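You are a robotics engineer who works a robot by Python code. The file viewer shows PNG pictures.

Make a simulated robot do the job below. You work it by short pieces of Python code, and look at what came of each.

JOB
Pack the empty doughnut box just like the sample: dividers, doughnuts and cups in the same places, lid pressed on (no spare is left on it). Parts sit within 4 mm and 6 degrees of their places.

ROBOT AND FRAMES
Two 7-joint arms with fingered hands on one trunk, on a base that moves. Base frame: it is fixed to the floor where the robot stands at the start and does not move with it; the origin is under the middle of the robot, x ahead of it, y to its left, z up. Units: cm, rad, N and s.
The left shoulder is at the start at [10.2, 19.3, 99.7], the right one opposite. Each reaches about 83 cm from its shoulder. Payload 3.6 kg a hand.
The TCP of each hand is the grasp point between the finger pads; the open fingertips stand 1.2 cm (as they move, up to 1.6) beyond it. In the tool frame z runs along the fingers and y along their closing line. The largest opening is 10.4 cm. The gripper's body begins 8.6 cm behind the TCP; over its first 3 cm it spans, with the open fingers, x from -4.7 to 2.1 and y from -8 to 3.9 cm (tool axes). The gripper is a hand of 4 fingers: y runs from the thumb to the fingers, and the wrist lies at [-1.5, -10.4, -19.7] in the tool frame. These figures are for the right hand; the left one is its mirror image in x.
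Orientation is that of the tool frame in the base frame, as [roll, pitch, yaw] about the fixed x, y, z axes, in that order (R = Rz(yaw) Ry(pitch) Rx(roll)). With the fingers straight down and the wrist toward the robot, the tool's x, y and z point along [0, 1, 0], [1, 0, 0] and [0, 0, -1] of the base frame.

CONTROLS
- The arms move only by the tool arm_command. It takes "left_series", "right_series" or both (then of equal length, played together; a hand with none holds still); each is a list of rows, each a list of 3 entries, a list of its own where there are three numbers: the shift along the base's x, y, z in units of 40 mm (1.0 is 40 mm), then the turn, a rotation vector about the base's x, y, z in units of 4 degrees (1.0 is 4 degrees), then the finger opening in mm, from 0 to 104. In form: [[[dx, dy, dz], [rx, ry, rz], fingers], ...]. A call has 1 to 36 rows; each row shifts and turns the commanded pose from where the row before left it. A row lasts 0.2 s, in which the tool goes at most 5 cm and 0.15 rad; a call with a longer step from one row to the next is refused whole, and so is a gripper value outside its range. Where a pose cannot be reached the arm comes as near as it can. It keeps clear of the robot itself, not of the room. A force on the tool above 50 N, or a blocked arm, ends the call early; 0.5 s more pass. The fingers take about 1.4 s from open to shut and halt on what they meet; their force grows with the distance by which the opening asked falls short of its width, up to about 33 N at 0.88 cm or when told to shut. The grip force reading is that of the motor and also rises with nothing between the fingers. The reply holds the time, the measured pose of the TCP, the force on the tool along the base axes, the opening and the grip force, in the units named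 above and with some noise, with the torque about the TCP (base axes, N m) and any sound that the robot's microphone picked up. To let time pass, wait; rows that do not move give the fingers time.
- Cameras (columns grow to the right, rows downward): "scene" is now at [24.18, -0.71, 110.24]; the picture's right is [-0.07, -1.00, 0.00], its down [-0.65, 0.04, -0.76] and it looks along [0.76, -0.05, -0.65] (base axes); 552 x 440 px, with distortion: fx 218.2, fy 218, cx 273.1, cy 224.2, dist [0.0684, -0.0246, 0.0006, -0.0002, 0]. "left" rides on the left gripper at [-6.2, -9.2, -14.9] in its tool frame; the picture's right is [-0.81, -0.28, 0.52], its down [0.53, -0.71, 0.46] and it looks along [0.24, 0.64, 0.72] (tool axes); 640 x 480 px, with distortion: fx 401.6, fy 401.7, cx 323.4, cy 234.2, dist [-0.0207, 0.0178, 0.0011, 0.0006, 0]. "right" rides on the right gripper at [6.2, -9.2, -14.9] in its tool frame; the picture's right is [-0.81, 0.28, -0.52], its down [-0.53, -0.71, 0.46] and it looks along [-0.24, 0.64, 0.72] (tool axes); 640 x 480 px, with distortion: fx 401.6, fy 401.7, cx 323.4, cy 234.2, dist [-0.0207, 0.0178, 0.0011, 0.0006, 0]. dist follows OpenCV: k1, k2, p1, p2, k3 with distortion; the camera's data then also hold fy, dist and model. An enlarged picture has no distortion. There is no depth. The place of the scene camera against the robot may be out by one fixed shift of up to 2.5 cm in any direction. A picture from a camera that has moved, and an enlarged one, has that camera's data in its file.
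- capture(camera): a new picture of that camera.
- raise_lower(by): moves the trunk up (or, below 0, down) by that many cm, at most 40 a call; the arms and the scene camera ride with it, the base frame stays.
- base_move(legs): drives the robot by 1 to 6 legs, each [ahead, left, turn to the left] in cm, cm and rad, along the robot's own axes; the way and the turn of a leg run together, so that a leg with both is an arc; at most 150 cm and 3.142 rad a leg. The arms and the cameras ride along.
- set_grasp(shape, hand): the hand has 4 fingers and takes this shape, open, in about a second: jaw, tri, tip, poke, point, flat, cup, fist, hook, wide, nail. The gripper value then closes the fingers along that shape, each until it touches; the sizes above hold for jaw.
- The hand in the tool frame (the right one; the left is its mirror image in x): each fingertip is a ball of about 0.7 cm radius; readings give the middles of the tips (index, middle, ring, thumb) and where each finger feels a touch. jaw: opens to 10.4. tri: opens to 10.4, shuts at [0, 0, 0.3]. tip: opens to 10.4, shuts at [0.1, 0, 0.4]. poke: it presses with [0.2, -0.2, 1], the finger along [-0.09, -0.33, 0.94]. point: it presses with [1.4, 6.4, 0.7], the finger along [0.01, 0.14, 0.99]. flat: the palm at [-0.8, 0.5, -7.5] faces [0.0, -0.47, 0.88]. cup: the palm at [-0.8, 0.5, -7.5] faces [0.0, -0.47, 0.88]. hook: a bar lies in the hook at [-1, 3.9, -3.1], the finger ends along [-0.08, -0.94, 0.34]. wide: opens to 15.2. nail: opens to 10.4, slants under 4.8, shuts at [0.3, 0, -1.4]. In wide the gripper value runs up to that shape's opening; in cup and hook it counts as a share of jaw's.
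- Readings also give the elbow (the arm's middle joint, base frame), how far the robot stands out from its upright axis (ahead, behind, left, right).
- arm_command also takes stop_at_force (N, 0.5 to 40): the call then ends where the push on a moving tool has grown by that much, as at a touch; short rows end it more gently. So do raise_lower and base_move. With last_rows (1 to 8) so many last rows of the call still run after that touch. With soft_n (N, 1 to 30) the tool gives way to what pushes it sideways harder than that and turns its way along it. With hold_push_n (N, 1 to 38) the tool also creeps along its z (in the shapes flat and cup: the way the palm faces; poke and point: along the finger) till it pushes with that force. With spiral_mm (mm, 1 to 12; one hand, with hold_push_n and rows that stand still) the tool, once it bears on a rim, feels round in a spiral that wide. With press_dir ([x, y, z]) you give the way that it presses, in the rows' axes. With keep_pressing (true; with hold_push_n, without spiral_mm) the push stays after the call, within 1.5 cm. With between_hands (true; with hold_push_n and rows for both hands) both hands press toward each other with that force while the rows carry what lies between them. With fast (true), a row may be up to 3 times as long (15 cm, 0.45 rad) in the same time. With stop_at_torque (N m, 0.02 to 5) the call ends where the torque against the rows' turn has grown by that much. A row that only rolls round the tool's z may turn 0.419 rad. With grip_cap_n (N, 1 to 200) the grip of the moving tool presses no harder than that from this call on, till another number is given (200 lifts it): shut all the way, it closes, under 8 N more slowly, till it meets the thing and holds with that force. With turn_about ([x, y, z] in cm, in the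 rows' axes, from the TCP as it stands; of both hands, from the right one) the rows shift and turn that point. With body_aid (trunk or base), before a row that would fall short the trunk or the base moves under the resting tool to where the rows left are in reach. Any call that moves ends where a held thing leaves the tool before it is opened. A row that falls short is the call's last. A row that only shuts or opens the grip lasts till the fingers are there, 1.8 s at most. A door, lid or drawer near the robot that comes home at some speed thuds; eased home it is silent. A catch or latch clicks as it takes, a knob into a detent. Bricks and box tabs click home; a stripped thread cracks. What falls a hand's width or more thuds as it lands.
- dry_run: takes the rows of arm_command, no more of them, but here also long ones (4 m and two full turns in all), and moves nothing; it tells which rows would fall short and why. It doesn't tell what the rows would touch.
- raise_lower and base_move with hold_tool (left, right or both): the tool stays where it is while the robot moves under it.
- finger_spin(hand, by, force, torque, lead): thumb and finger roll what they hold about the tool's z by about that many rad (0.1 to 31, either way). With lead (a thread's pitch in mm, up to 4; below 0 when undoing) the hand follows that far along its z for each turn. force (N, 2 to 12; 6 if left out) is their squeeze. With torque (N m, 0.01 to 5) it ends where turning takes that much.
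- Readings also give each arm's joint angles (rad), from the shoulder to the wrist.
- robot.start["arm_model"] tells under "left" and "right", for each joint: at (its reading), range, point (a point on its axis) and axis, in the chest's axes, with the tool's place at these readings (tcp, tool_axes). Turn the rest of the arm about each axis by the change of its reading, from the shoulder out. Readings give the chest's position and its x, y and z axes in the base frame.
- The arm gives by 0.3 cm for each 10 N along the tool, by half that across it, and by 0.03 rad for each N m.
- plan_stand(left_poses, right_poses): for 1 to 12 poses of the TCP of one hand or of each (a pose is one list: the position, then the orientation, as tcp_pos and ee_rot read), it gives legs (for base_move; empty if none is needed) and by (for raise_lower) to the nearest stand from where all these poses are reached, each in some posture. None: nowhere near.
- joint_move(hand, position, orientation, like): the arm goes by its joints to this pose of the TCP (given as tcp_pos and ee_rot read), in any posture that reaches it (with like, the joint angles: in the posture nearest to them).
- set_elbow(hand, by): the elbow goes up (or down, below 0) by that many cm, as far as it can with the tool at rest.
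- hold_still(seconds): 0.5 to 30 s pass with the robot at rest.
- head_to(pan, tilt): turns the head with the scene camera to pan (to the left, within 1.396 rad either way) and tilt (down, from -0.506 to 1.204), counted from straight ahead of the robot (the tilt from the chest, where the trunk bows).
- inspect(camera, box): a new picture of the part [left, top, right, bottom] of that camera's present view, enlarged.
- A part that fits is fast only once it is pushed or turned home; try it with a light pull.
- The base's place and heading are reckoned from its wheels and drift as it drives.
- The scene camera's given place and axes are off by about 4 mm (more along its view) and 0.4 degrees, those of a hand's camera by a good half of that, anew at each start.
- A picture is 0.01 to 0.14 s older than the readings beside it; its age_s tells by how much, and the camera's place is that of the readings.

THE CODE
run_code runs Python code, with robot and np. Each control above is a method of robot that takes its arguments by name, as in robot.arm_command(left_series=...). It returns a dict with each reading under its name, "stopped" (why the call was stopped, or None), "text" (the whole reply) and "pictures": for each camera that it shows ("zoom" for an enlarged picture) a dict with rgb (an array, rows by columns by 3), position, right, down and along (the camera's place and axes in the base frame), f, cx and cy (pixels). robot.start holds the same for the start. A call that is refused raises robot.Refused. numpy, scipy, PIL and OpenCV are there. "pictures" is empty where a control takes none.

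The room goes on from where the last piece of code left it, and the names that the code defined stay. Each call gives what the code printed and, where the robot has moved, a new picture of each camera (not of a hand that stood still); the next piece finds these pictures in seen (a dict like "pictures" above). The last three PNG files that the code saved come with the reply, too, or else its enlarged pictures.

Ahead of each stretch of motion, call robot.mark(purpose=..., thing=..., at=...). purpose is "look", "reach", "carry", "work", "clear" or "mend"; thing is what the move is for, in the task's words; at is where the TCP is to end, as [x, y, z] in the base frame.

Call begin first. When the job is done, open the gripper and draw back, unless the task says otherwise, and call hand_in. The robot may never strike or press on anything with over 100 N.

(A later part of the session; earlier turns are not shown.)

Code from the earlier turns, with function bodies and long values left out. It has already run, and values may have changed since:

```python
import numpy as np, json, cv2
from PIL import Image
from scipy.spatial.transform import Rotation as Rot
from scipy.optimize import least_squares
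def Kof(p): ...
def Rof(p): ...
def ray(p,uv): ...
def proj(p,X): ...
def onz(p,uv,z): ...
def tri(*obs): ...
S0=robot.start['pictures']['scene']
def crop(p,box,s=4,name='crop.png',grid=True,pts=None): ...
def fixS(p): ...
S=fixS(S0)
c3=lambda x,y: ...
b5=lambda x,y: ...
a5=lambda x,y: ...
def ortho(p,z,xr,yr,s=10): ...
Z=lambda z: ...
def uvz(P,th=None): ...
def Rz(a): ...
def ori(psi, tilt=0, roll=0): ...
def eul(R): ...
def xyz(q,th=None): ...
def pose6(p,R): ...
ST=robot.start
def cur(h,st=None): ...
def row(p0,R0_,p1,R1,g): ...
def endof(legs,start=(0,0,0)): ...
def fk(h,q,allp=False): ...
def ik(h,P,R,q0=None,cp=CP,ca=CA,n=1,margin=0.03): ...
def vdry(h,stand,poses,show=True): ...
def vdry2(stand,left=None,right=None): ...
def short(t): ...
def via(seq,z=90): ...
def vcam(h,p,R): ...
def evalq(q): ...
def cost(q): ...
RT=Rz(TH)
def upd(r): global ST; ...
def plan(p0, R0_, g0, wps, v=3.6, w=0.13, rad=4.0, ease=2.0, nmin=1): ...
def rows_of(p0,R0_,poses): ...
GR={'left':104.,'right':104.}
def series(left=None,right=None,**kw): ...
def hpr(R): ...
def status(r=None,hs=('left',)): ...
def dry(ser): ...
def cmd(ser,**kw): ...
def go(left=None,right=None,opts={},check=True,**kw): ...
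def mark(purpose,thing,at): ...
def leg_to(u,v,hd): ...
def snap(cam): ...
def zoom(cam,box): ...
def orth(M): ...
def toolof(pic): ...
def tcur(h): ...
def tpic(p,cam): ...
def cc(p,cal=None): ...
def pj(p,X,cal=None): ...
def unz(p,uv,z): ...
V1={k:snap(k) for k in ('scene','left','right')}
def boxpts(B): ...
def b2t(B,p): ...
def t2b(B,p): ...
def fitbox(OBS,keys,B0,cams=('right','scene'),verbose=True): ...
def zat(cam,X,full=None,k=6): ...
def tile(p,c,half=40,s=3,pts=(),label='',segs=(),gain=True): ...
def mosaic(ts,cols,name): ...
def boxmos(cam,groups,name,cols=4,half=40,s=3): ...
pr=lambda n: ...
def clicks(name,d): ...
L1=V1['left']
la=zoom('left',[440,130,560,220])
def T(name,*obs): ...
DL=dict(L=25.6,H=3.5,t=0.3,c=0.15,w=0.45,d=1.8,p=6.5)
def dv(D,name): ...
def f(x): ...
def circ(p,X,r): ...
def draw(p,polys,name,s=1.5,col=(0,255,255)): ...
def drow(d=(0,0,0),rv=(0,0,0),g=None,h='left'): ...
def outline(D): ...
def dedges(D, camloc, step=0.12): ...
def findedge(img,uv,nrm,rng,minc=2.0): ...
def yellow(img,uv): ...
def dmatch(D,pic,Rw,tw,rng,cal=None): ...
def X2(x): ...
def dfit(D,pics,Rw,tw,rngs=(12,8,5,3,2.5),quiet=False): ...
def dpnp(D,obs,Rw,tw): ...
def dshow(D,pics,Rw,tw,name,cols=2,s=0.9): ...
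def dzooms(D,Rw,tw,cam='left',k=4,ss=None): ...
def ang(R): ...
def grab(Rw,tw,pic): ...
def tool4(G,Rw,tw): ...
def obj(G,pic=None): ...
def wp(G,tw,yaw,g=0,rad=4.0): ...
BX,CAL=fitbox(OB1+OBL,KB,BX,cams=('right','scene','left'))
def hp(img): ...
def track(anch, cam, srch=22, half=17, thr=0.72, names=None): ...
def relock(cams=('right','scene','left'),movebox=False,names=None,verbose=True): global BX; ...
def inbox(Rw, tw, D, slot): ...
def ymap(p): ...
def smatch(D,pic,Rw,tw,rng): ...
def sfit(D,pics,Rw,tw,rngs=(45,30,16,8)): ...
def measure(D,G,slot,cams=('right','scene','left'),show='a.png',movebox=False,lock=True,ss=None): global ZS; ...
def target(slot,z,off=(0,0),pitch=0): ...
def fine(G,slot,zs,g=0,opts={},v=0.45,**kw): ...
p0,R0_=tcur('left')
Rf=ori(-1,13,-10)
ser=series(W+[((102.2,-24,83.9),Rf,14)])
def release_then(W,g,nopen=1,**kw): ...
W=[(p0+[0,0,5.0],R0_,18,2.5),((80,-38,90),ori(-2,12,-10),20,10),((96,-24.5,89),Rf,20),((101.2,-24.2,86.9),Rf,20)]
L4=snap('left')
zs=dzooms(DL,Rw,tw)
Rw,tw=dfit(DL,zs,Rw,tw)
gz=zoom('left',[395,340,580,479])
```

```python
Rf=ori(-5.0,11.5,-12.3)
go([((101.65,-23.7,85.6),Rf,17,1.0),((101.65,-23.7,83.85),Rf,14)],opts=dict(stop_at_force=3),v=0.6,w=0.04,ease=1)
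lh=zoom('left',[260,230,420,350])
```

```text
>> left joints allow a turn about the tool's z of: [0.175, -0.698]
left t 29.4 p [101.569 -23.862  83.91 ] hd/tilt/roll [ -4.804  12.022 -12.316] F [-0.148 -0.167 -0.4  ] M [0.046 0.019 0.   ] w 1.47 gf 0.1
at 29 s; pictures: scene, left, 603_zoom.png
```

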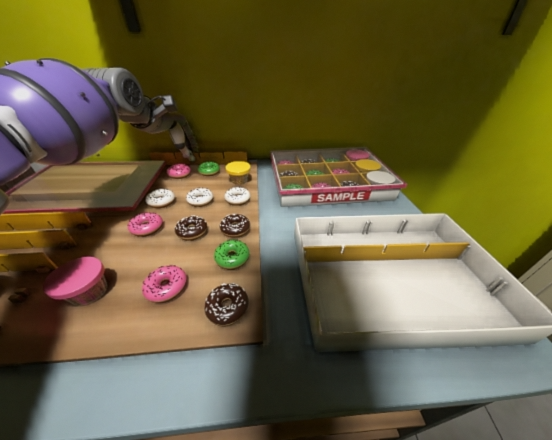

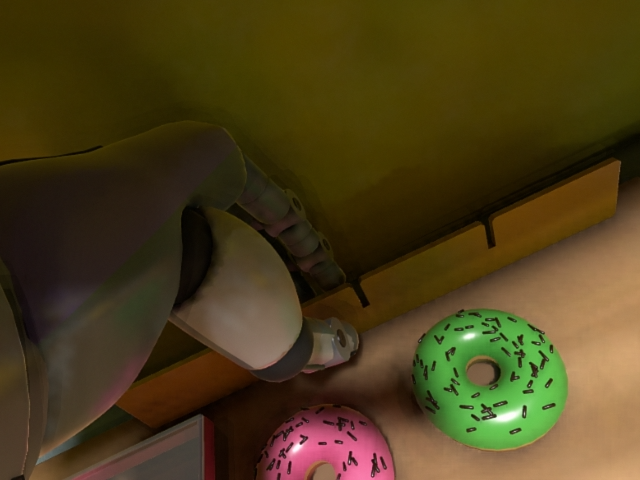

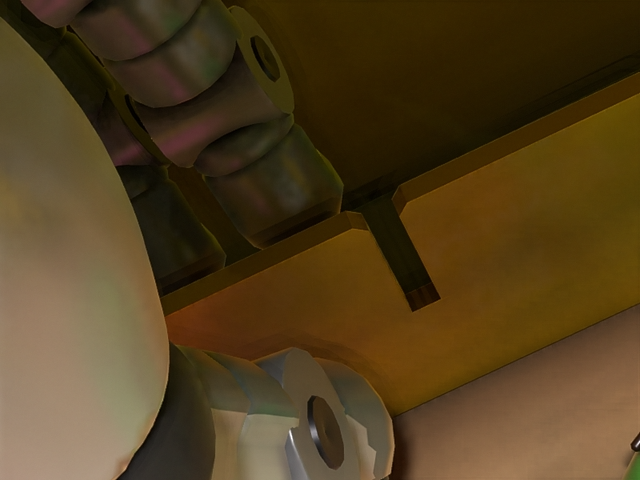

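```python
gz2=zoom('left',[390,300,600,458]);gs=zoom('scene',[150,140,260,228])
r=cmd({'left_series':[drow((0.05,0,-0.1),g=7),drow(g=0),drow(g=0)]},grip_cap_n=14);status(r);print(ST['left_fingertips'],ST.get('left_touch'))
zs=dzooms(DL,Rw,tw);Rw,tw=dfit(DL,zs,Rw,tw,rngs=(20,14,10,8,5,3,2.5));print(ang(Rw),tw);dshow(DL,zs,Rw,tw,'a.png',cols=3,s=0.65)
G=grab(Rw,tw,zs[0])
```

```text
>> left joints allow a turn about the tool's z of: [0.0, -0.698]
left t 30.9 p [101.601 -23.837  83.831] hd/tilt/roll [ -4.805  12.008 -12.261] F [0.497 0.695 0.9  ] M [ 0.039 -0.01   0.04 ] w 0.14 gf 14.6
[[-0.64, 0.58, 0.43], [0.97, 0.65, 0.32], [2.71, 0.35, 0.0], [-0.11, -0.73, 0.17]] [[-0.71, 0.26, 0.41], [1.01, -0.06, 0.22], [2.77, -0.18, 0.0], [0.03, -0.17, 0.32]]
fit n 239 med 0.69 in<1 0.63 sd [0.005 0.004 0.006 0.036 0.089 0.027]
[-87.284   0.507   5.468] [101.886 -25.641  81.3  ]
at 31 s; pictures: scene, left, a.png
```

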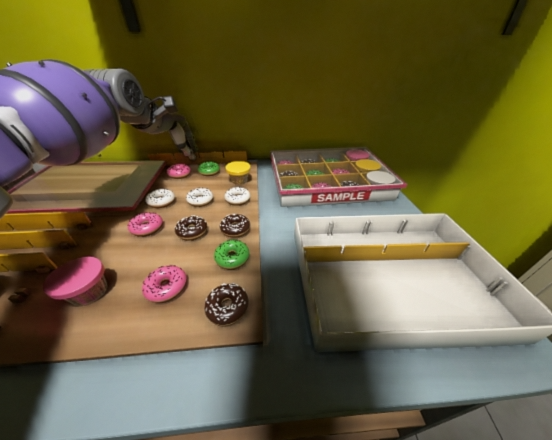

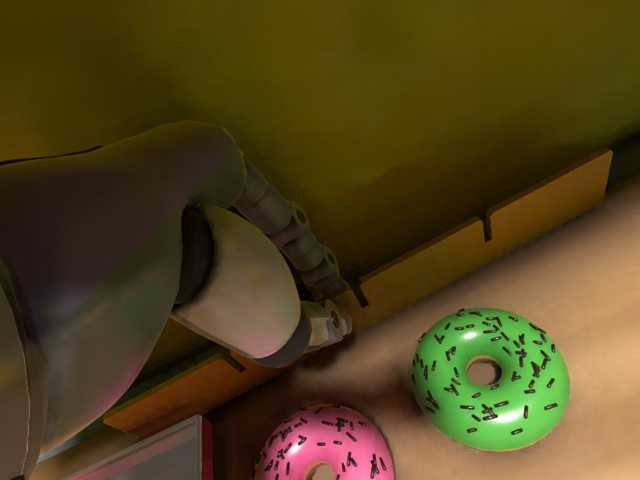

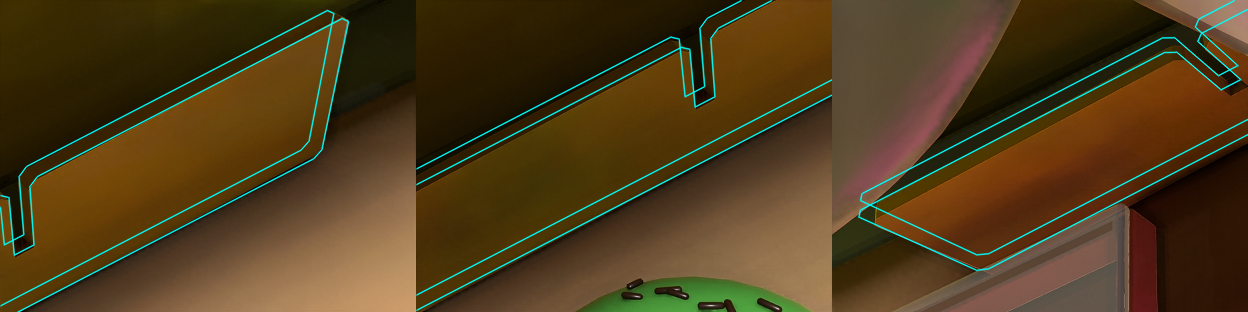

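```python
L5=snap('left')
Rw,tw=dpnp(DL,[(L5,dv(DL,'+T'),(610,151)),(L5,dv(DL,'+Bc'),(605,196)),(L5,dv(DL,'-Tc'),(104,425)),(L5,dv(DL,'-B'),(145,439)),(L5,dv(DL,'+3B'),(493,239)),(L5,dv(DL,'+2B'),(369,305)),(L5,dv(DL,'+1B'),(247,369))],Rw,tw)
zs=dzooms(DL,Rw,tw);Rw,tw=dfit(DL,zs,Rw,tw,rngs=(8,5,3,2.5));print(ang(Rw),tw);dshow(DL,zs,Rw,tw,'a.png',cols=3,s=0.65)
G=grab(Rw,tw,zs[0])
slotN=b2t(BX,[-3.25,0,0])
p0,R0_=tcur('left')
W=[(p0+[-0.2,0,4.0],R0_,0,1.5),wp(G,[94,-27,86.6],-90),wp(G,[74,-42,87.5],-90,rad=10),wp(G,[slotN[0]+0.8,slotN[1]+2,87.3],BX['yaw']-90),wp(G,[slotN[0],slotN[1],85.2],BX['yaw']-90)]
for w in W: print(w[0],hpr(w[1]))
ser=series(W+[wp(G,[slotN[0],slotN[1],80.3],BX['yaw']-90)]);print(len(ser['left_series']),dry(ser))
```

```text
pnp [ 2.3 -0.9 -2.3  2.9 -3.5 -0.6  5.7  1.3 -0.6 -1.  -0.2 -1.2 -1.2 -0.1]
fit n 534 med 0.08 in<1 0.95 sd [0.002 0.004 0.003 0.024 0.031 0.022]
[-87.334  -0.454   6.012] [101.919 -25.679  81.144]
[101.401 -23.837  87.831] [ -4.805  12.008 -12.261]
[ 94.052 -25.167  89.31 ] [ -6.17    5.841 -12.525]
[ 74.052 -40.167  90.21 ] [ -6.17    5.841 -12.525]
[ 59.341 -56.689  90.01 ] [ -7.337   5.841 -12.525]
[ 58.541 -58.689  87.91 ] [ -7.337   5.841 -12.525]
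21 every row is in reach
at 31 s; pictures: scene, a.png
```

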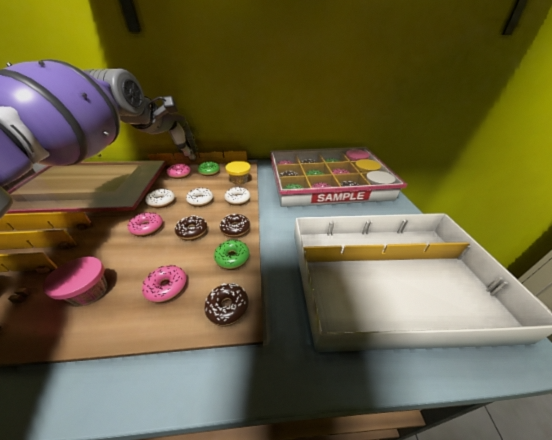

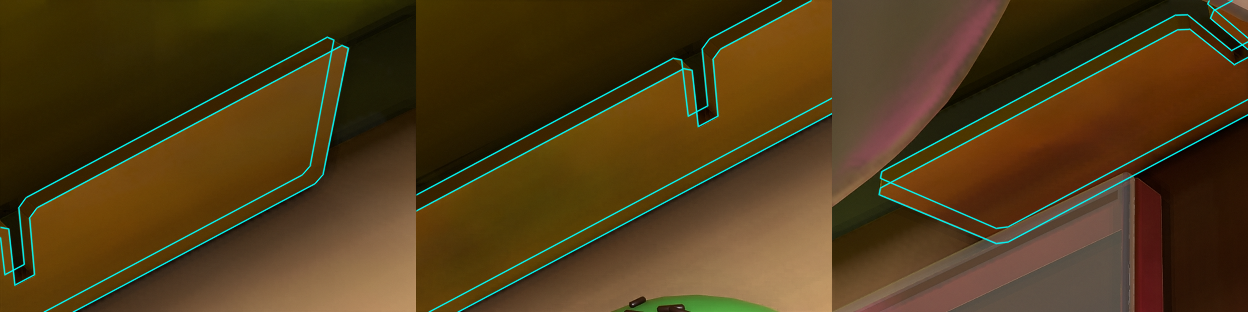

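```python
W=[(p0+[0,0,5.0],R0_,0,1.5),wp(G,[94,-27,87.2],-90),wp(G,[74,-42,87.5],-90,rad=10),wp(G,[slotN[0]+0.8,slotN[1]+2,87.3],BX['yaw']-90),wp(G,[slotN[0],slotN[1],85.2],BX['yaw']-90)]
mark('carry','far long divider',W[-1][0])
go(W)
boxmos('left',[pr('Rn'),pr('Ln'),pr('F3'),['FR'],pr('Rf'),pr('N3')][:5],'b.png',cols=3,half=80,s=2)
```

```text
>> left joints allow a turn about the tool's z of: [4.538, -1.222]
left t 35.5 p [ 58.58  -58.625  87.765] hd/tilt/roll [ -7.101   5.643 -12.644] F [ 0.007  0.412 -0.2  ] M [-0.001 -0.041 -0.03 ] w 0.12 gf 14.2
at 36 s; pictures: scene, left, b.png
```

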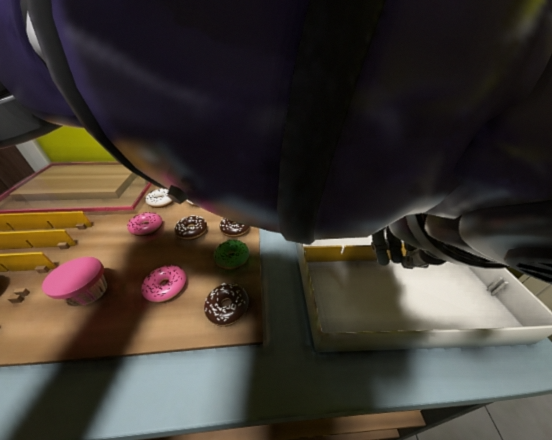

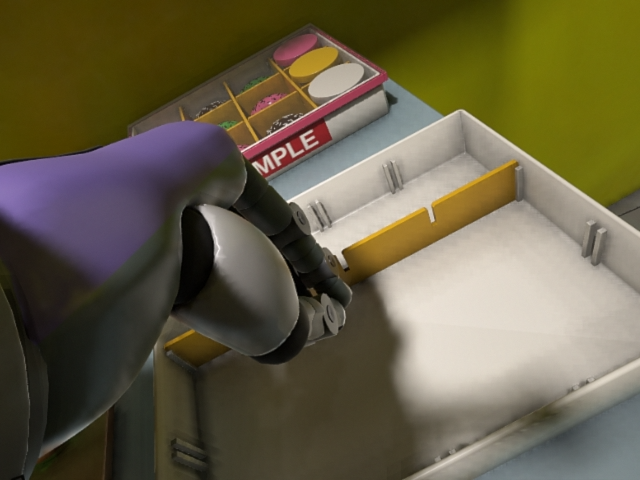

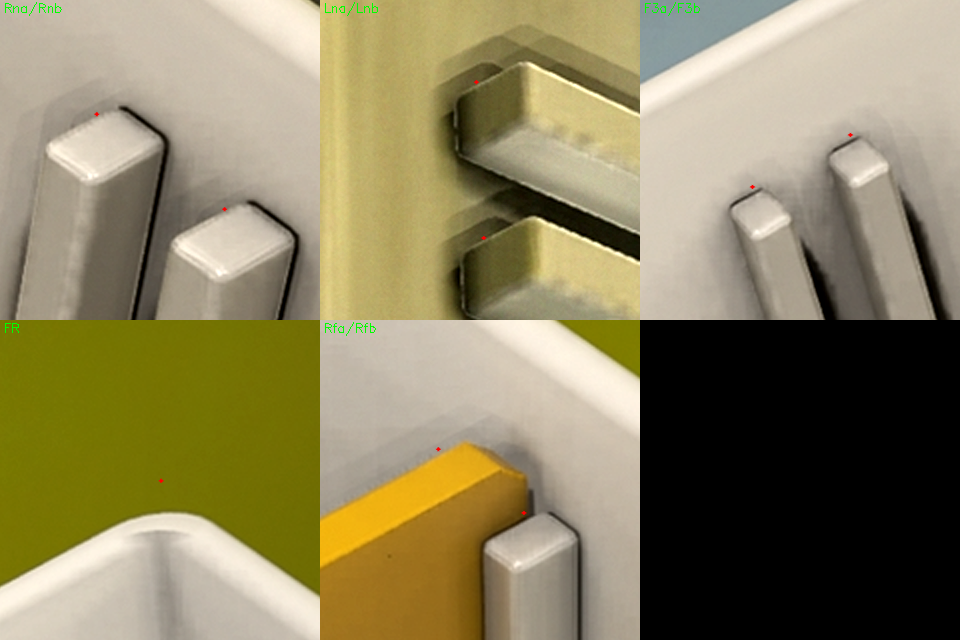

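```python
print(ST['text'])
V=snap('right');Image.fromarray(V['rgb']).save('a.png')
V=zoom('scene',[0,110,280,333]);Image.fromarray(V['rgb']).save('b.png')
V=snap('left');Image.fromarray(V['rgb']).save('c.png')
```

```text
time: 35.5
left_tcp_pos: [71.83, -41.58, 87.85]
left_ee_rot: [3.044, 0.223, 1.706]
left_wrist_force: [-0.1, 0.4, -0.2]
left_moment: [0.01, -0.04, -0.03]
left_grip_width: 0.12
left_finger_force: 14.2
left_shape: jaw
left_fingertips: [[-0.52, 0.52, 0.31], [0.99, 0.43, 0.2], [2.72, 0.06, -0.12], [-0.02, -0.34, 0.09]]
left_joint angles: [2.496, -0.005, -1.539, 2.087, 1.054, -1.609, 2.08]
left_elbow: [63.5, -9.19, 107.87]
right_tcp_pos: [79.22, -67.18, 98.0]
right_ee_rot: [-2.375, -0.564, 1.305]
right_wrist_force: [-0.2, -0.4, -0.2]
right_moment: [0.01, -0.02, 0.0]
right_grip_width: 3.96
right_finger_force: 0.1
right_shape: jaw
right_fingertips: [[0.63, 2.67, 0.4], [-1.15, 2.71, 0.46], [-2.7, 2.89, -0.06], [0.04, -2.84, 0.28]]
right_joint angles: [2.442, 1.473, -1.264, 1.302, -1.079, 1.934, -2.594]
right_elbow: [56.22, -79.81, 101.99]
left joints allow a turn about the tool's z of: [4.538, -1.222]
trunk travel left (down, up): [-22.5, 31.1]
robot x, y, heading: [28.73, -34.93, 0.255]
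stands out: [48.3, 29.5, 26.0, 65.2]
chest position: [36.84, -32.73, 101.01]
chest axes: [[0.7628, 0.1967, -0.6159], [-0.2498, 0.9683, -0.0001], [0.5964, 0.154, 0.7878]]
head pan, tilt: [-0.068, 0.707]
at 36 s; pictures: a.png, b.png, c.png
```

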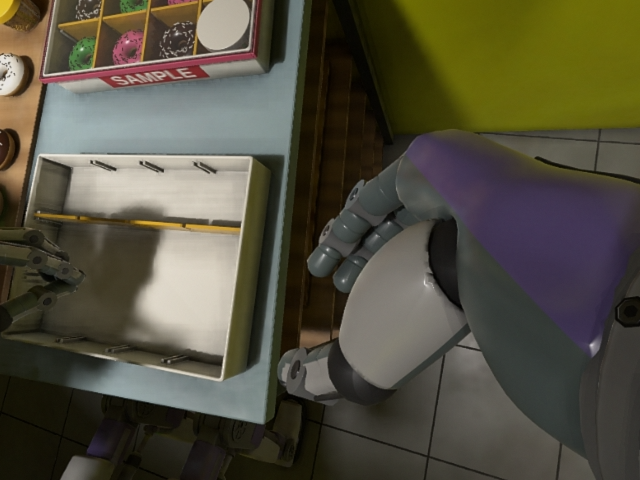

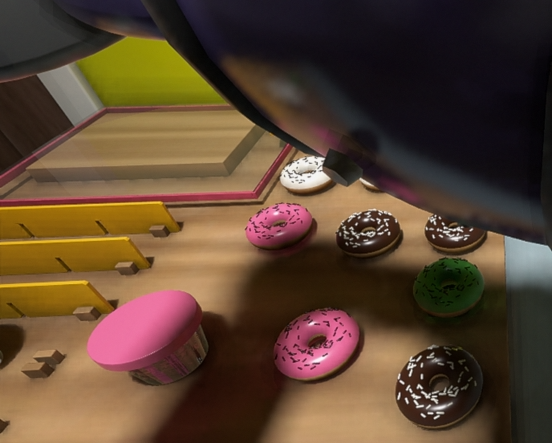

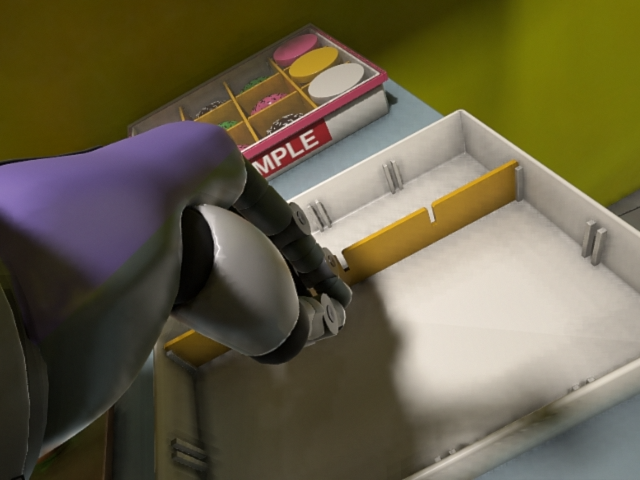

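```python
mark('mend','far long divider',[85,-18,92])
go([((64,-48,91),ori(-5,6,-12),12,6),((85,-18,92),ori(-3,8,-10),24)])
V=zoom('scene',[130,120,290,248])
```

```text
>> left joints allow a turn about the tool's z of: [1.571, -2.269]
left t 39.2 p [ 84.977 -17.867  92.041] hd/tilt/roll [ -3.236   8.075 -10.047] F [0.252 0.554 0.8  ] M [-0.021  0.037 -0.02 ] w 2.35 gf 0.1
at 39 s; pictures: scene, left, 644_zoom.png
```

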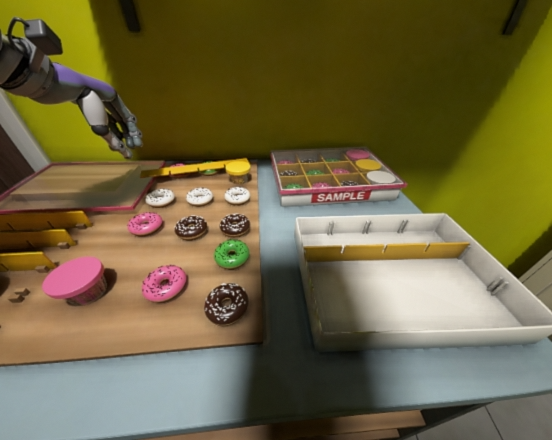

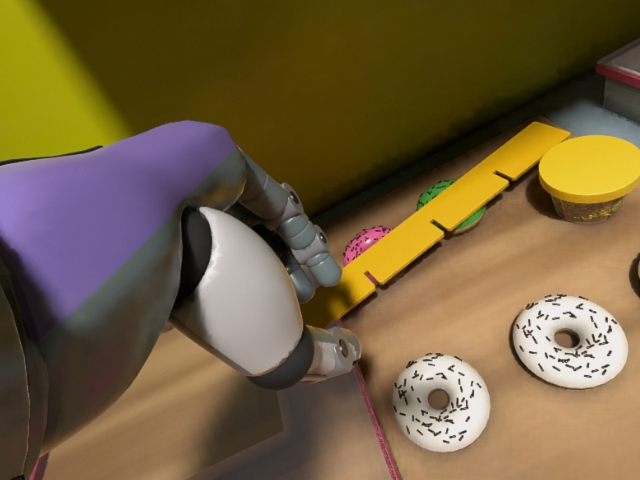

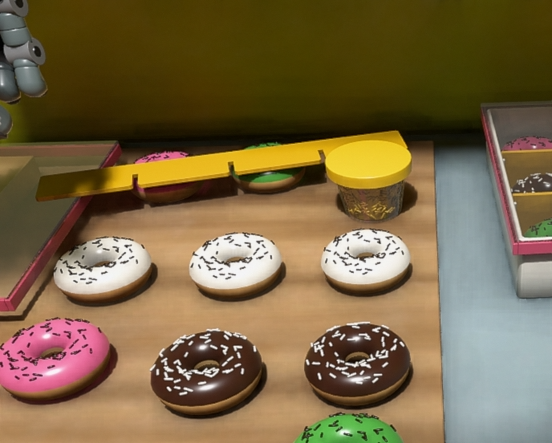

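```python
gs2=zoom('scene',[150,140,260,228])
Image.fromarray(np.hstack([gs['rgb'],gs2['rgb']])).save('b.png')
L6=snap('left')
R_=Rz(np.radians(-90))@Rot.from_euler('x',90,degrees=True).as_matrix()
print(R_)
fa=zoom('left',[430,105,600,232]);fb=zoom('left',[290,205,470,340])
```

```text
[[ 0.  0. -1.]
 [-1.  0. -0.]
 [ 0.  1.  0.]]
at 39 s; pictures: b.png
```

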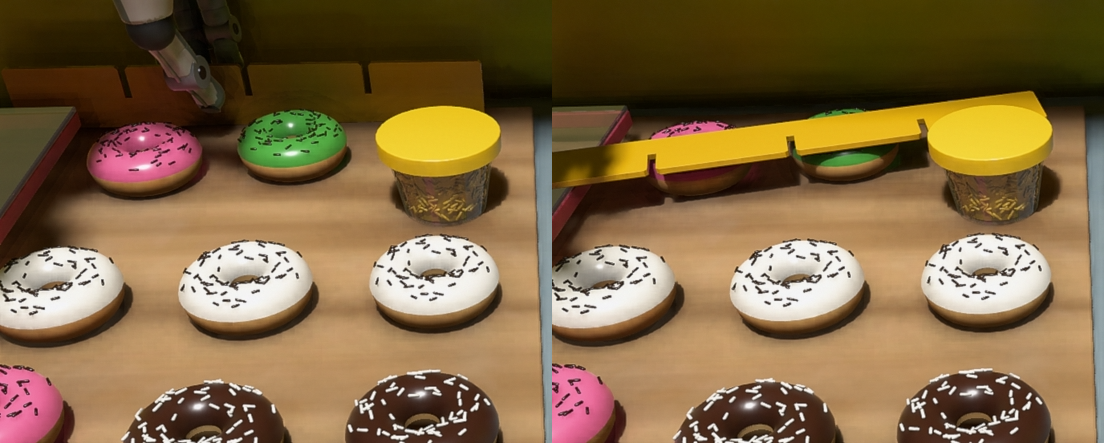

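```python
Rw,tw=dpnp(DL,[(L6,dv(DL,'+B*'),(536,121)),(L6,dv(DL,'+Tc*'),(571,133)),(L6,dv(DL,'+3B*'),(497,171)),(L6,dv(DL,'+2B*'),(433,219)),(L6,dv(DL,'+1B*'),(367,270)),(L6,dv(DL,'+1T*'),(384,282)),(L6,dv(DL,'+2T*'),(449,230)),(L6,dv(DL,'+3T*'),(515,179))],Rz(np.radians(20))@R_,np.array([96.5,-25,83.2]))
zs=[fa,fb];Rw,tw=dfit(DL,zs,Rw,tw,rngs=(10,6,4,3));print(Rw,tw)
for n in ('+B','+T','-B','-T','+2T','+1T','+3T'): print(n,Rw@dv(DL,n)+tw)
dshow(DL,zs+[gs2,L6],Rw,tw,'a.png')
RL,tL=Rw.copy(),tw.copy()
import os;print(sorted(os.listdir('.'))[:12],len(os.listdir('.')))
```

```text
pnp [-0.7 -0.4  0.4  0.3 -0.3 -0.2  0.5  0.6  1.3 -0.3 -1.8  0.1  0.7 -0.2  0.   0. ]
fit n 627 med 0.23 in<1 0.97 sd [0.025 0.008 0.024 0.061 0.104 0.062]
[[ 0.245 -0.002 -0.97 ]
 [-0.97   0.001 -0.245]
 [ 0.001  1.    -0.002]] [ 96.783 -25.911  83.05 ]
+B [ 99.88  -38.166  82.917]
+T [ 96.584 -38.999  82.91 ]
-B [ 93.687 -13.656  82.883]
-T [ 90.391 -14.489  82.877]
+2T [ 93.573 -27.083  82.894]
+1T [ 91.981 -20.782  82.885]
+3T [ 95.166 -33.385  82.903]
['.link', '.mark', '.new', '.shown', 'a.png', 'b.png', 'c.png', 'now.json', 'pics', 'printed.txt'] 10
at 39 s; pictures: a.png
```

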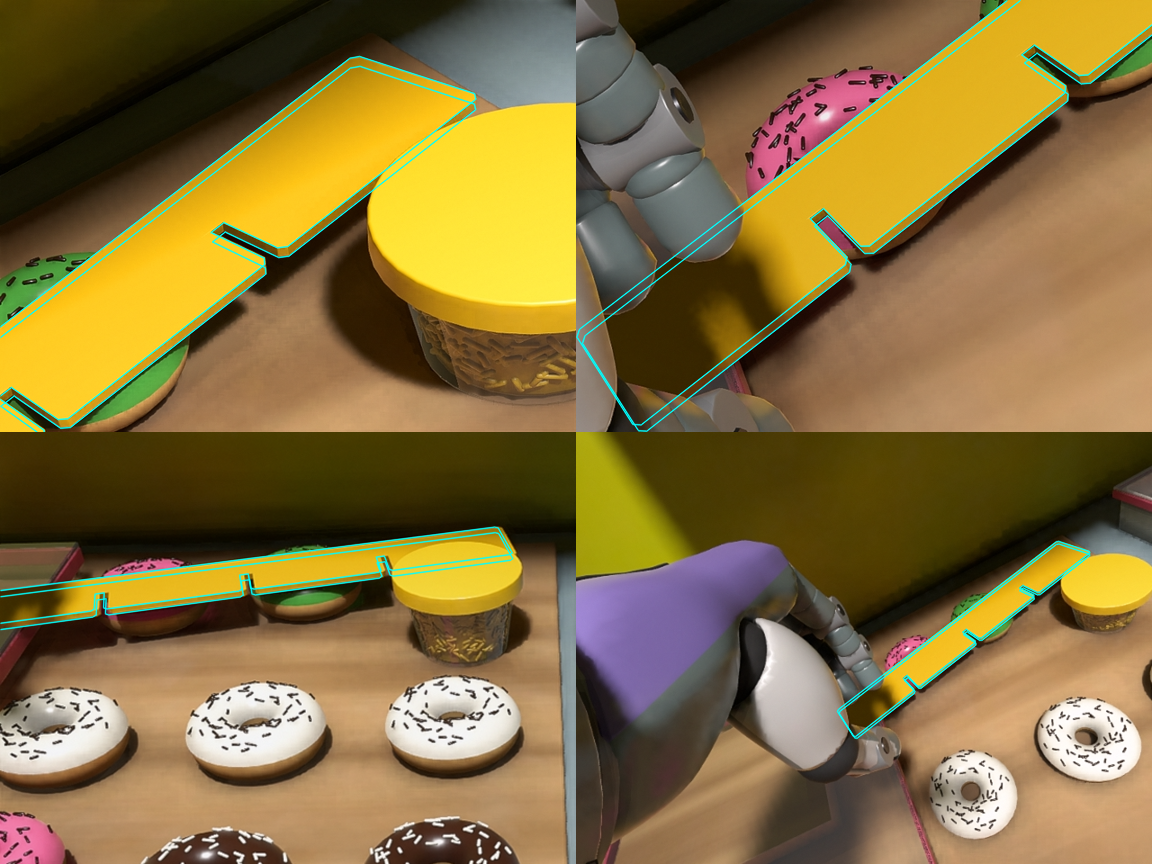

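```python
from scipy.spatial import ConvexHull
def torus_pts(R,r,h):
    a=np.linspace(0,2*np.pi,120,endpoint=False)[:,None];b=np.linspace(-np.pi/2,np.pi/2,41)[None,:]
    rho=R+r*np.cos(b);return np.stack([rho*np.cos(a),rho*np.sin(a),h*np.sin(b)+0*a],-1).reshape(-1,3)
def hull_match(pic,loc,X,rng,Rm=np.eye(3),minc=3.0,keep=None):
    uv=pj(pic,loc@Rm.T+X);hv=ConvexHull(uv).vertices;q=uv[hv];tg=np.roll(q,-1,0)-np.roll(q,1,0);tg/=np.linalg.norm(tg,axis=1)[:,None];n=np.c_[tg[:,1],-tg[:,0]]
    H,W=pic['rgb'].shape[:2];m=(q[:,0]>3)&(q[:,0]<W-4)&(q[:,1]>3)&(q[:,1]<H-4)
    if keep is not None: m&=keep(loc[hv])
    if m.sum()<5: return None
    o,ok=findedge(pic['rgb'].astype(np.float32),q[m],n[m],rng,minc)
    return hv[m][ok],(q[m]+o[:,None]*n[m])[ok],n[m][ok]
DN=dict(R=1.72,r=1.0,h=1.0)
def hfit(fun,par,pics,X,free=(),zsig=0.5,rngs=(20,12,7,4,3),quiet=False,keep=None):
    par=dict(par);X=np.array(X,float);z0=X[2]
    for rng in rngs:
        Ms=[(p,hull_match(p,fun(**par),X,max(2,rng*min(1,p['f']/1500)),keep=keep)) for p in pics];Ms=[a for a in Ms if a[1] is not None and len(a[1][0])>3]
        def f(x):
            pp=dict(par);pp.update(zip(free,x[3:]));loc=fun(**pp)
            return np.concatenate([((np.atleast_2d(pj(p,loc[m[0]]+x[:3]))-m[1])*m[2]).sum(1) for p,m in Ms]+[[(x[2]-z0)/zsig]])
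        s=least_squares(f,np.r_[X,[par[k] for k in free]],loss='cauchy',f_scale=max(0.8,rng/4));X=s.x[:3];par.update(zip(free,s.x[3:]))
    if not quiet: print(X,{k:round(float(v),3) for k,v in par.items()},'n',len(s.fun),'in<1.5',np.mean(abs(s.fun)<1.5).round(2))
    return X,par
def hshow(fun,par,pics,Xs,name,cols=3,s=0.65):
    ts=[]
    for p in pics:
        pl=[]
        for X in np.atleast_2d(Xs):
            uv=pj(p,fun(**par)+X);hv=ConvexHull(uv).vertices;pl.append(uv[np.r_[hv,hv[0]]])
        im=draw(p,pl,None,s*640/p['rgb'].shape[1]);ts.append(cv2.resize(im,(int(640*s),int(480*s))))
    mosaic(ts,cols,name)
X0=unz(L4,(480,413),81.9);print(X0)
X,par=hfit(torus_pts,DN,[gz,gz2],X0,free=('R',),zsig=0.05)
hshow(torus_pts,par,[gz,gz2,gs],X,'a.png')
wz=zoom('left',[380,285,639,479]);ws=zoom('scene',[135,170,265,274])
for uv in [(440,398),(568,337)]:
    Xw,pw=hfit(torus_pts,par,[wz,ws],unz(L6,uv,82.0),free=('R','r','h'))
hshow(torus_pts,pw,[wz,ws],Xw,'b.png',2,0.9)
```

```text
[ 96.895 -28.652  81.9  ]
[ 96.473 -28.615  82.715] {'R': 1.625, 'r': 1.0, 'h': 1.0} n 125 in<1.5 0.93
[ 83.164 -20.669  82.309] {'R': 2.638, 'r': 0.052, 'h': 0.27} n 150 in<1.5 0.94
[ 83.275 -28.608  82.154] {'R': 2.59, 'r': 0.19, 'h': 0.354} n 108 in<1.5 0.89
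at 39 s; pictures: a.png, b.png
```

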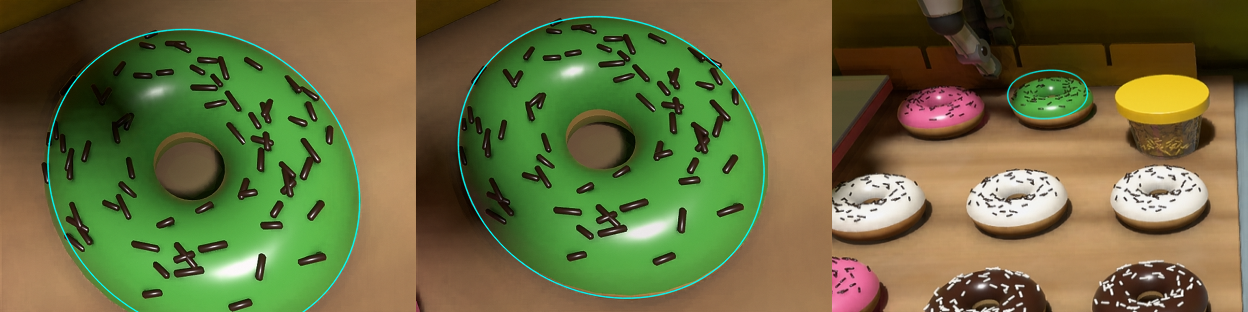

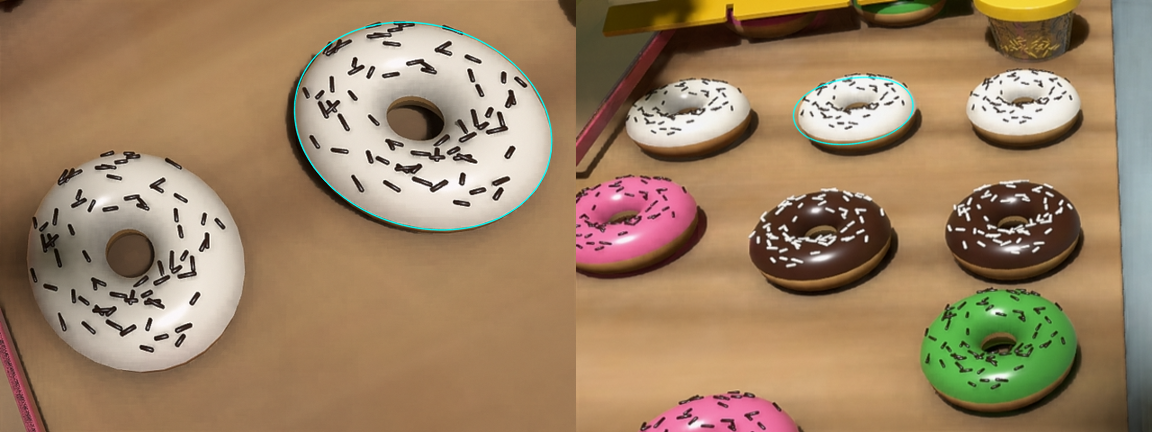

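```python
def icing_pts(R,r,h):
    a=np.linspace(0,2*np.pi,120,endpoint=False)[:,None];b=np.linspace(0,np.pi/2,25)[None,:]
    rho=R+r*np.cos(b);return np.stack([rho*np.cos(a),rho*np.sin(a),h*np.sin(b)+0*a],-1).reshape(-1,3)
DN=dict(R=1.72,r=1.02,h=1.0)
for uv in [(440,398),(568,337)]:
    Xw,pw=hfit(icing_pts,DN,[wz,ws],unz(L6,uv,82.2)*[1,1,0]+[0,0,82],free=('R',))
fz=zoom('left',[330,160,510,295])
ring=lambda X,r=2.74:X+r*np.c_[np.cos(np.linspace(0,6.3,50)),np.sin(np.linspace(0,6.3,50)),np.zeros(50)]
hshow(icing_pts,DN,[fz,gs2],[[95.6,-21.6,81.95],[96.9,-29.0,81.95]],'a.png',2,0.9)
r=upd(robot.set_grasp(shape='tri',hand='left'));GR['left']=104;status(r);print(ST['left_fingertips'])
```

```text
[ 83.27  -20.723  81.994] {'R': 1.653, 'r': 1.02, 'h': 1.0} n 123 in<1.5 0.93
[ 83.322 -28.644  81.901] {'R': 1.756, 'r': 1.02, 'h': 1.0} n 125 in<1.5 0.96
left t 40.1 p [ 84.942 -18.066  92.149] hd/tilt/roll [-3.29   7.97  -9.776] F [1.359 0.05  1.   ] M [0.076 0.052 0.03 ] w 9.54 gf 0.0
[[-0.92, 5.83, 0.36], [0.97, 5.85, 0.27], [2.47, -0.72, -5.01], [-0.05, -5.86, 0.17]]
at 40 s; pictures: scene, left, a.png
```

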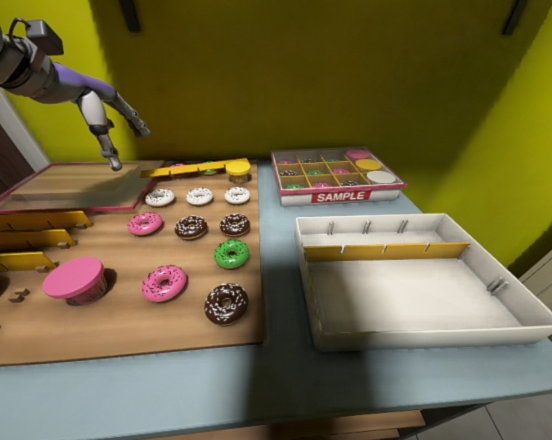

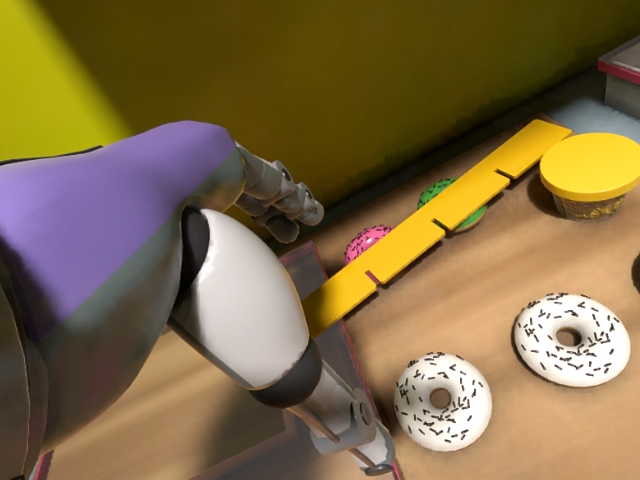

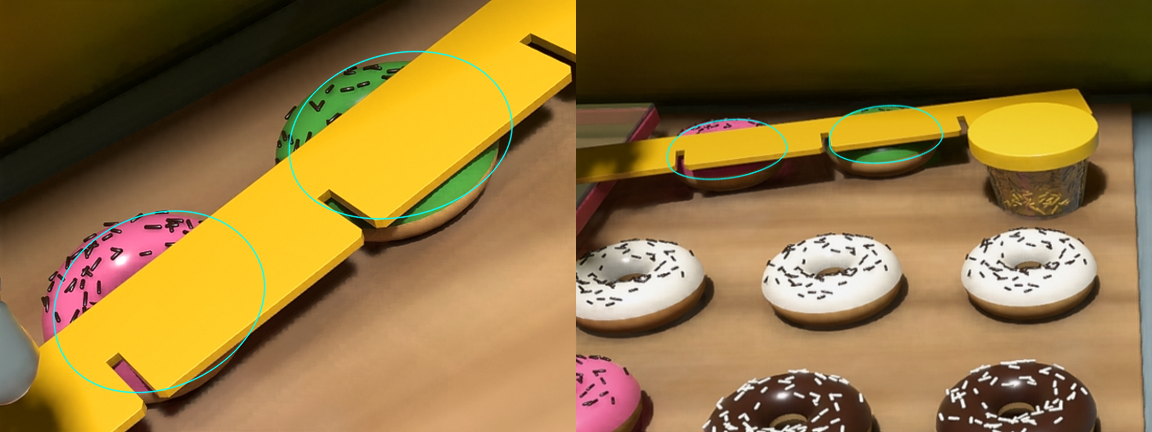

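```python
E0=RL@np.array([-1.6,0,3.4])+tL;dd=-RL[:,2].copy();dd[2]=0;dd/=np.linalg.norm(dd);hd=np.degrees(np.arctan2(dd[1],dd[0]));print(E0,hd)
Rs=ori(hd,39,0)
def thumb_at(s,z,g,R=None):
    R=Rs if R is None else R
    c=E0+s*dd;c[2]=z;return (c-R@np.array([0,-(g/20+0.72),0.3]),R,g,1.0)
W=[thumb_at(-4,87.5,34),thumb_at(-1.8,83.8,30)]
W2=[thumb_at(-0.35,81.9,30),thumb_at(0.4,81.8,30),thumb_at(0.9,83.6,12),thumb_at(0.9,89,12)]
ser=series(W+W2);print(len(ser['left_series']),robot.dry_run(**ser)['text'])
cp=RT.T@np.array(ST['chest position']);ca=RT.T@np.array(ST['chest axes']).T
q=np.array(ST['left_joint angles']);p0,R0_=tcur('left');print(q)
for p,R,g in plan(p0,R0_,104,W+W2[:2]):
    e,q=ik('left',p,R,q,cp,ca);P,RR,pts=fk('left',q,True);pts=cp+pts@ca.T
    print(round(e,2),q,'elbow',pts[3],'J6',pts[5])
```

```text
[ 93.095 -25.193  83.041] 14.180875343558785
11 every row is in reach
left fingertips at the last pose, as now bent (base frame): [[102.5, 2.0, 93.5], [101.8, 3.7, 93.5], [93.2, 0.8, 93.9], [94.0, -1.7, 86.1]]
[ 2.393  0.991 -1.48   1.634  1.318 -1.066  0.735]
0.0 [ 2.393  0.986 -1.486  1.656  1.267 -1.061  0.784] elbow [ 48.473   2.294 103.092] J6 [ 71.933 -13.471 109.347]
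0.0 [ 2.378  0.969 -1.5    1.713  1.112 -1.051  0.922] elbow [ 48.938   1.948 102.814] J6 [ 71.347 -15.59  108.133]
0.0 [ 2.347  0.933 -1.513  1.772  0.898 -1.073  1.099] elbow [ 49.88    1.19  102.273] J6 [ 70.742 -18.466 106.325]
0.0 [ 2.312  0.881 -1.528  1.808  0.692 -1.127  1.256] elbow [ 51.117   0.073 101.575] J6 [ 70.359 -21.38  104.318]
0.0 [ 2.274  0.816 -1.548  1.82   0.501 -1.203  1.386] elbow [ 52.55   -1.42  100.754] J6 [ 70.216 -24.311 102.132]
0.0 [ 2.239  0.74  -1.575  1.806  0.33  -1.29   1.492] elbow [54.069 -3.288 99.842] J6 [ 70.331 -27.238  99.79 ]
0.0 [ 2.199  0.673 -1.606  1.756  0.201 -1.336  1.565] elbow [55.238 -5.011 98.713] J6 [ 71.035 -29.218  97.138]
0.0 [ 2.152  0.65  -1.627  1.675  0.148 -1.273  1.601] elbow [55.529 -5.611 97.387] J6 [ 72.529 -28.841  94.319]
0.0 [ 2.121  0.626 -1.639  1.594  0.117 -1.214  1.623] elbow [55.836 -6.281 96.503] J6 [ 73.967 -28.478  92.43 ]
0.0 [ 2.118  0.614 -1.64   1.556  0.115 -1.188  1.623] elbow [56.002 -6.593 96.399] J6 [ 74.694 -28.294  92.192]
at 43 s; pictures: scene
```

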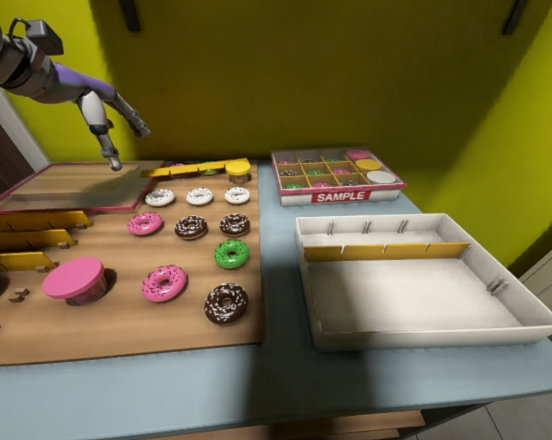

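```python
mark('mend','far long divider',W2[1][0])
go(W,v=2.5,w=0.11)
print(ST['left_fingertips'],ST['left_elbow'])
za=zoom('left',[240,190,480,370])
```

```text
>> left joints allow a turn about the tool's z of: [1.222, -2.269]
left t 45.5 p [ 92.877 -25.253  85.352] hd/tilt/roll [14.131 39.043 -0.298] F [ 0.695 -0.497 -0.7  ] M [-0.014  0.024 -0.01 ] w 2.95 gf 0.1
[[-0.92, 2.18, 0.42], [0.87, 2.1, 0.41], [2.5, -0.67, -5.48], [-0.08, -2.26, 0.31]] [55.28, 9.01, 97.24]
at 45 s; pictures: scene, left, 666_zoom.png
```

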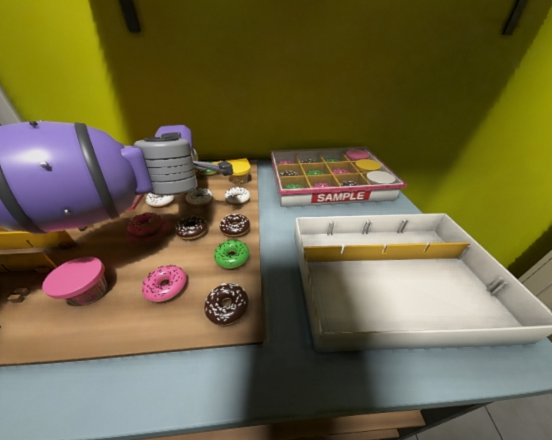

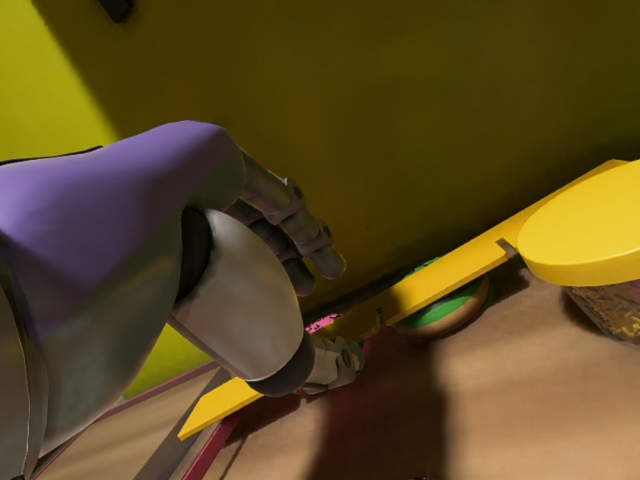

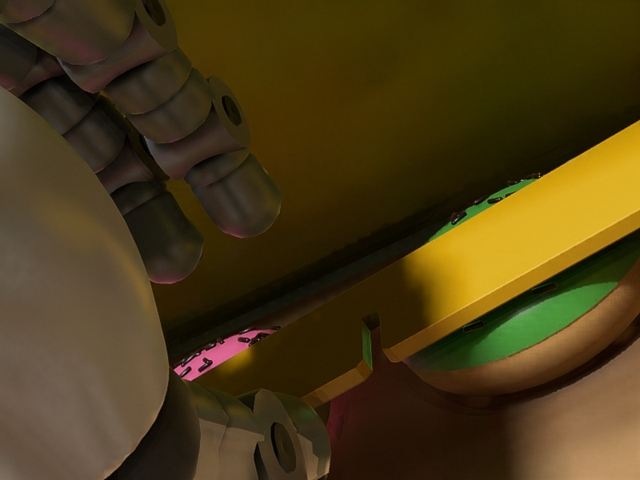

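```python
zs=[za,zoom('left',[440,140,639,290]),zoom('left',[160,350,320,470])]
Rw,tw=sfit(DL,zs,RL,tL,rngs=(20,12,8));Rw,tw=dfit(DL,zs,Rw,tw,rngs=(5,3));print(Rw,tw-tL,Rw@np.array([-1.6,0,3.4])+tw)
dshow(DL,zs,Rw,tw,'a.png',cols=3,s=0.65)
```

```text
fit n 379 med 0.18 in<1 0.73 sd [0.011 0.005 0.004 0.03  0.045 0.068]
[[ 0.234 -0.001 -0.972]
 [-0.972  0.007 -0.234]
 [ 0.007  1.     0.001]] [-0.061 -0.129  0.13 ] [ 93.043 -25.279  83.172]
at 45 s; pictures: a.png
```

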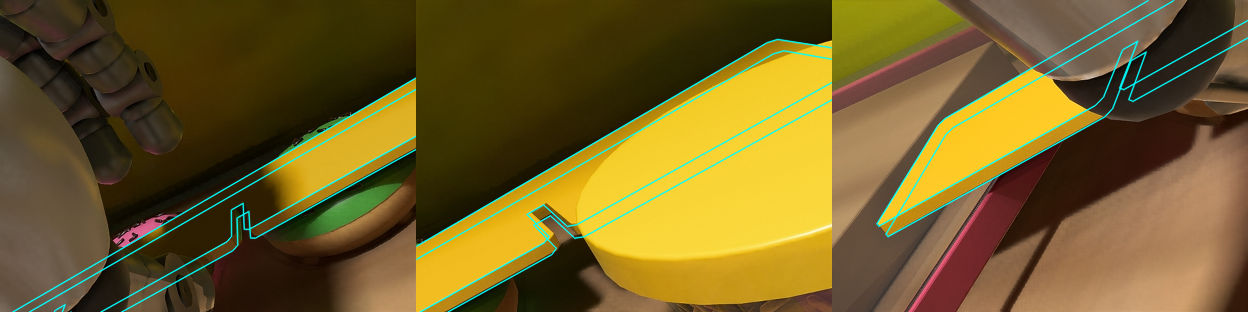

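```python
E0=Rw@np.array([-1.6,0,3.4])+tw;RL,tL=Rw.copy(),tw.copy();hd=13.6;dd=np.array([np.cos(np.radians(hd)),np.sin(np.radians(hd)),0]);Rs=ori(hd,39,0)
a=thumb_at(-0.6,81.95,30);b=thumb_at(0.55,81.88,30)
go([(a[0],a[1],30,0.4),b],opts=dict(stop_at_force=2.5),v=0.45,ease=1)
print(ST['left_fingertips'],ST['text'].count('left_touch') and ST['left_touch'])
za=zoom('left',[260,220,440,400]);dshow(DL,[za,snap('left')],RL,tL,'a.png')
```

```text
>> left joints allow a turn about the tool's z of: [1.222, -1.92]
left t 47.6 p [ 95.02  -24.798  83.611] hd/tilt/roll [13.534 39.234  0.205] F [0.219 0.045 0.3  ] M [-0.015 -0.017  0.03 ] w 2.9 gf 0.1
[[-0.92, 2.18, 0.42], [0.87, 2.1, 0.41], [2.5, -0.67, -5.48], [-0.08, -2.26, 0.31]] 0
at 48 s; pictures: scene, left, a.png
```

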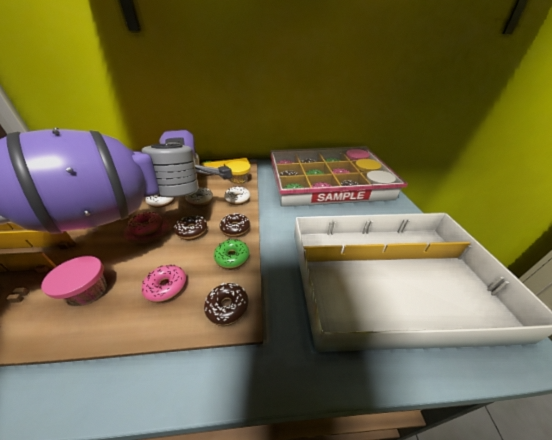

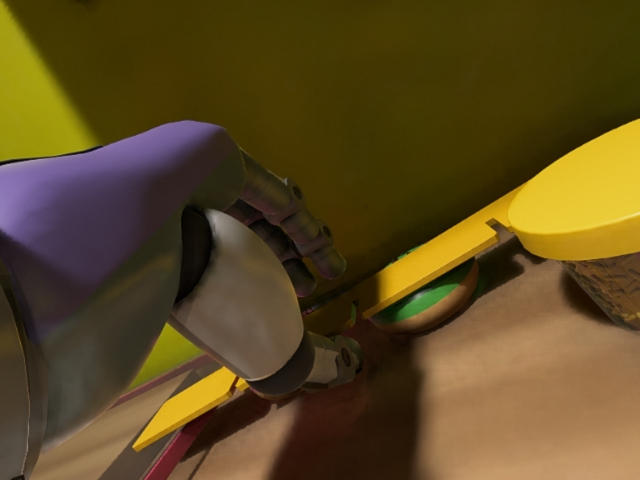

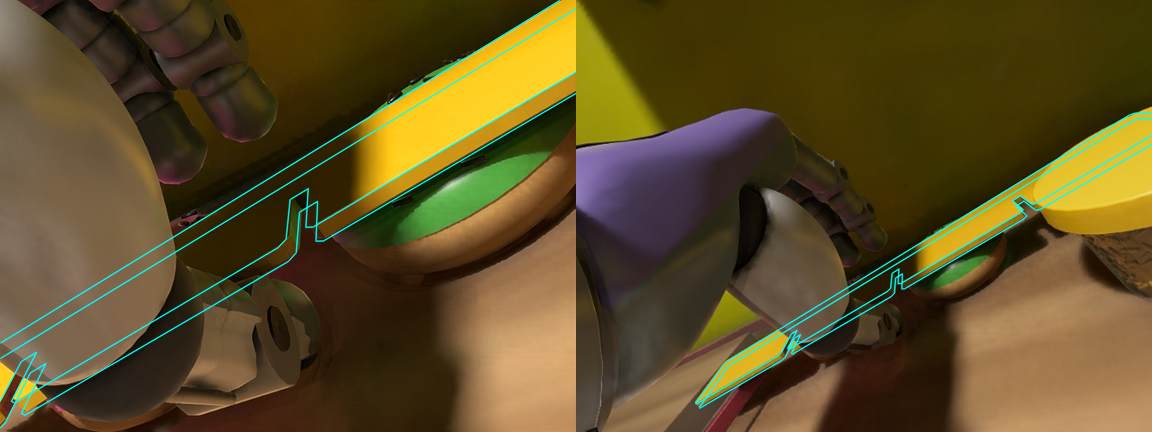

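```python
a=thumb_at(0.95,81.82,30);b=thumb_at(1.4,83.55,12)
go([(a[0],a[1],30,0.15),b],opts=dict(stop_at_force=3),v=0.35,ease=1)
print(ST['left_fingertips'],ST['text'].count('left_touch') and ST['left_touch'])
za=zoom('left',[260,220,440,400])
```

```text
>> left joints allow a turn about the tool's z of: [1.222, -1.92]
left t 49.3 p [ 95.223 -24.769  84.659] hd/tilt/roll [13.689 38.829 -0.031] F [ 0.98   0.566 -0.4  ] M [ 0.004 -0.022  0.05 ] w 1.45 gf 2.0
[[-0.84, 1.37, 0.41], [0.93, 1.31, 0.41], [2.52, -0.73, -5.54], [0.03, -1.3, 0.18]] 0
at 49 s; pictures: scene, left, 683_zoom.png
```

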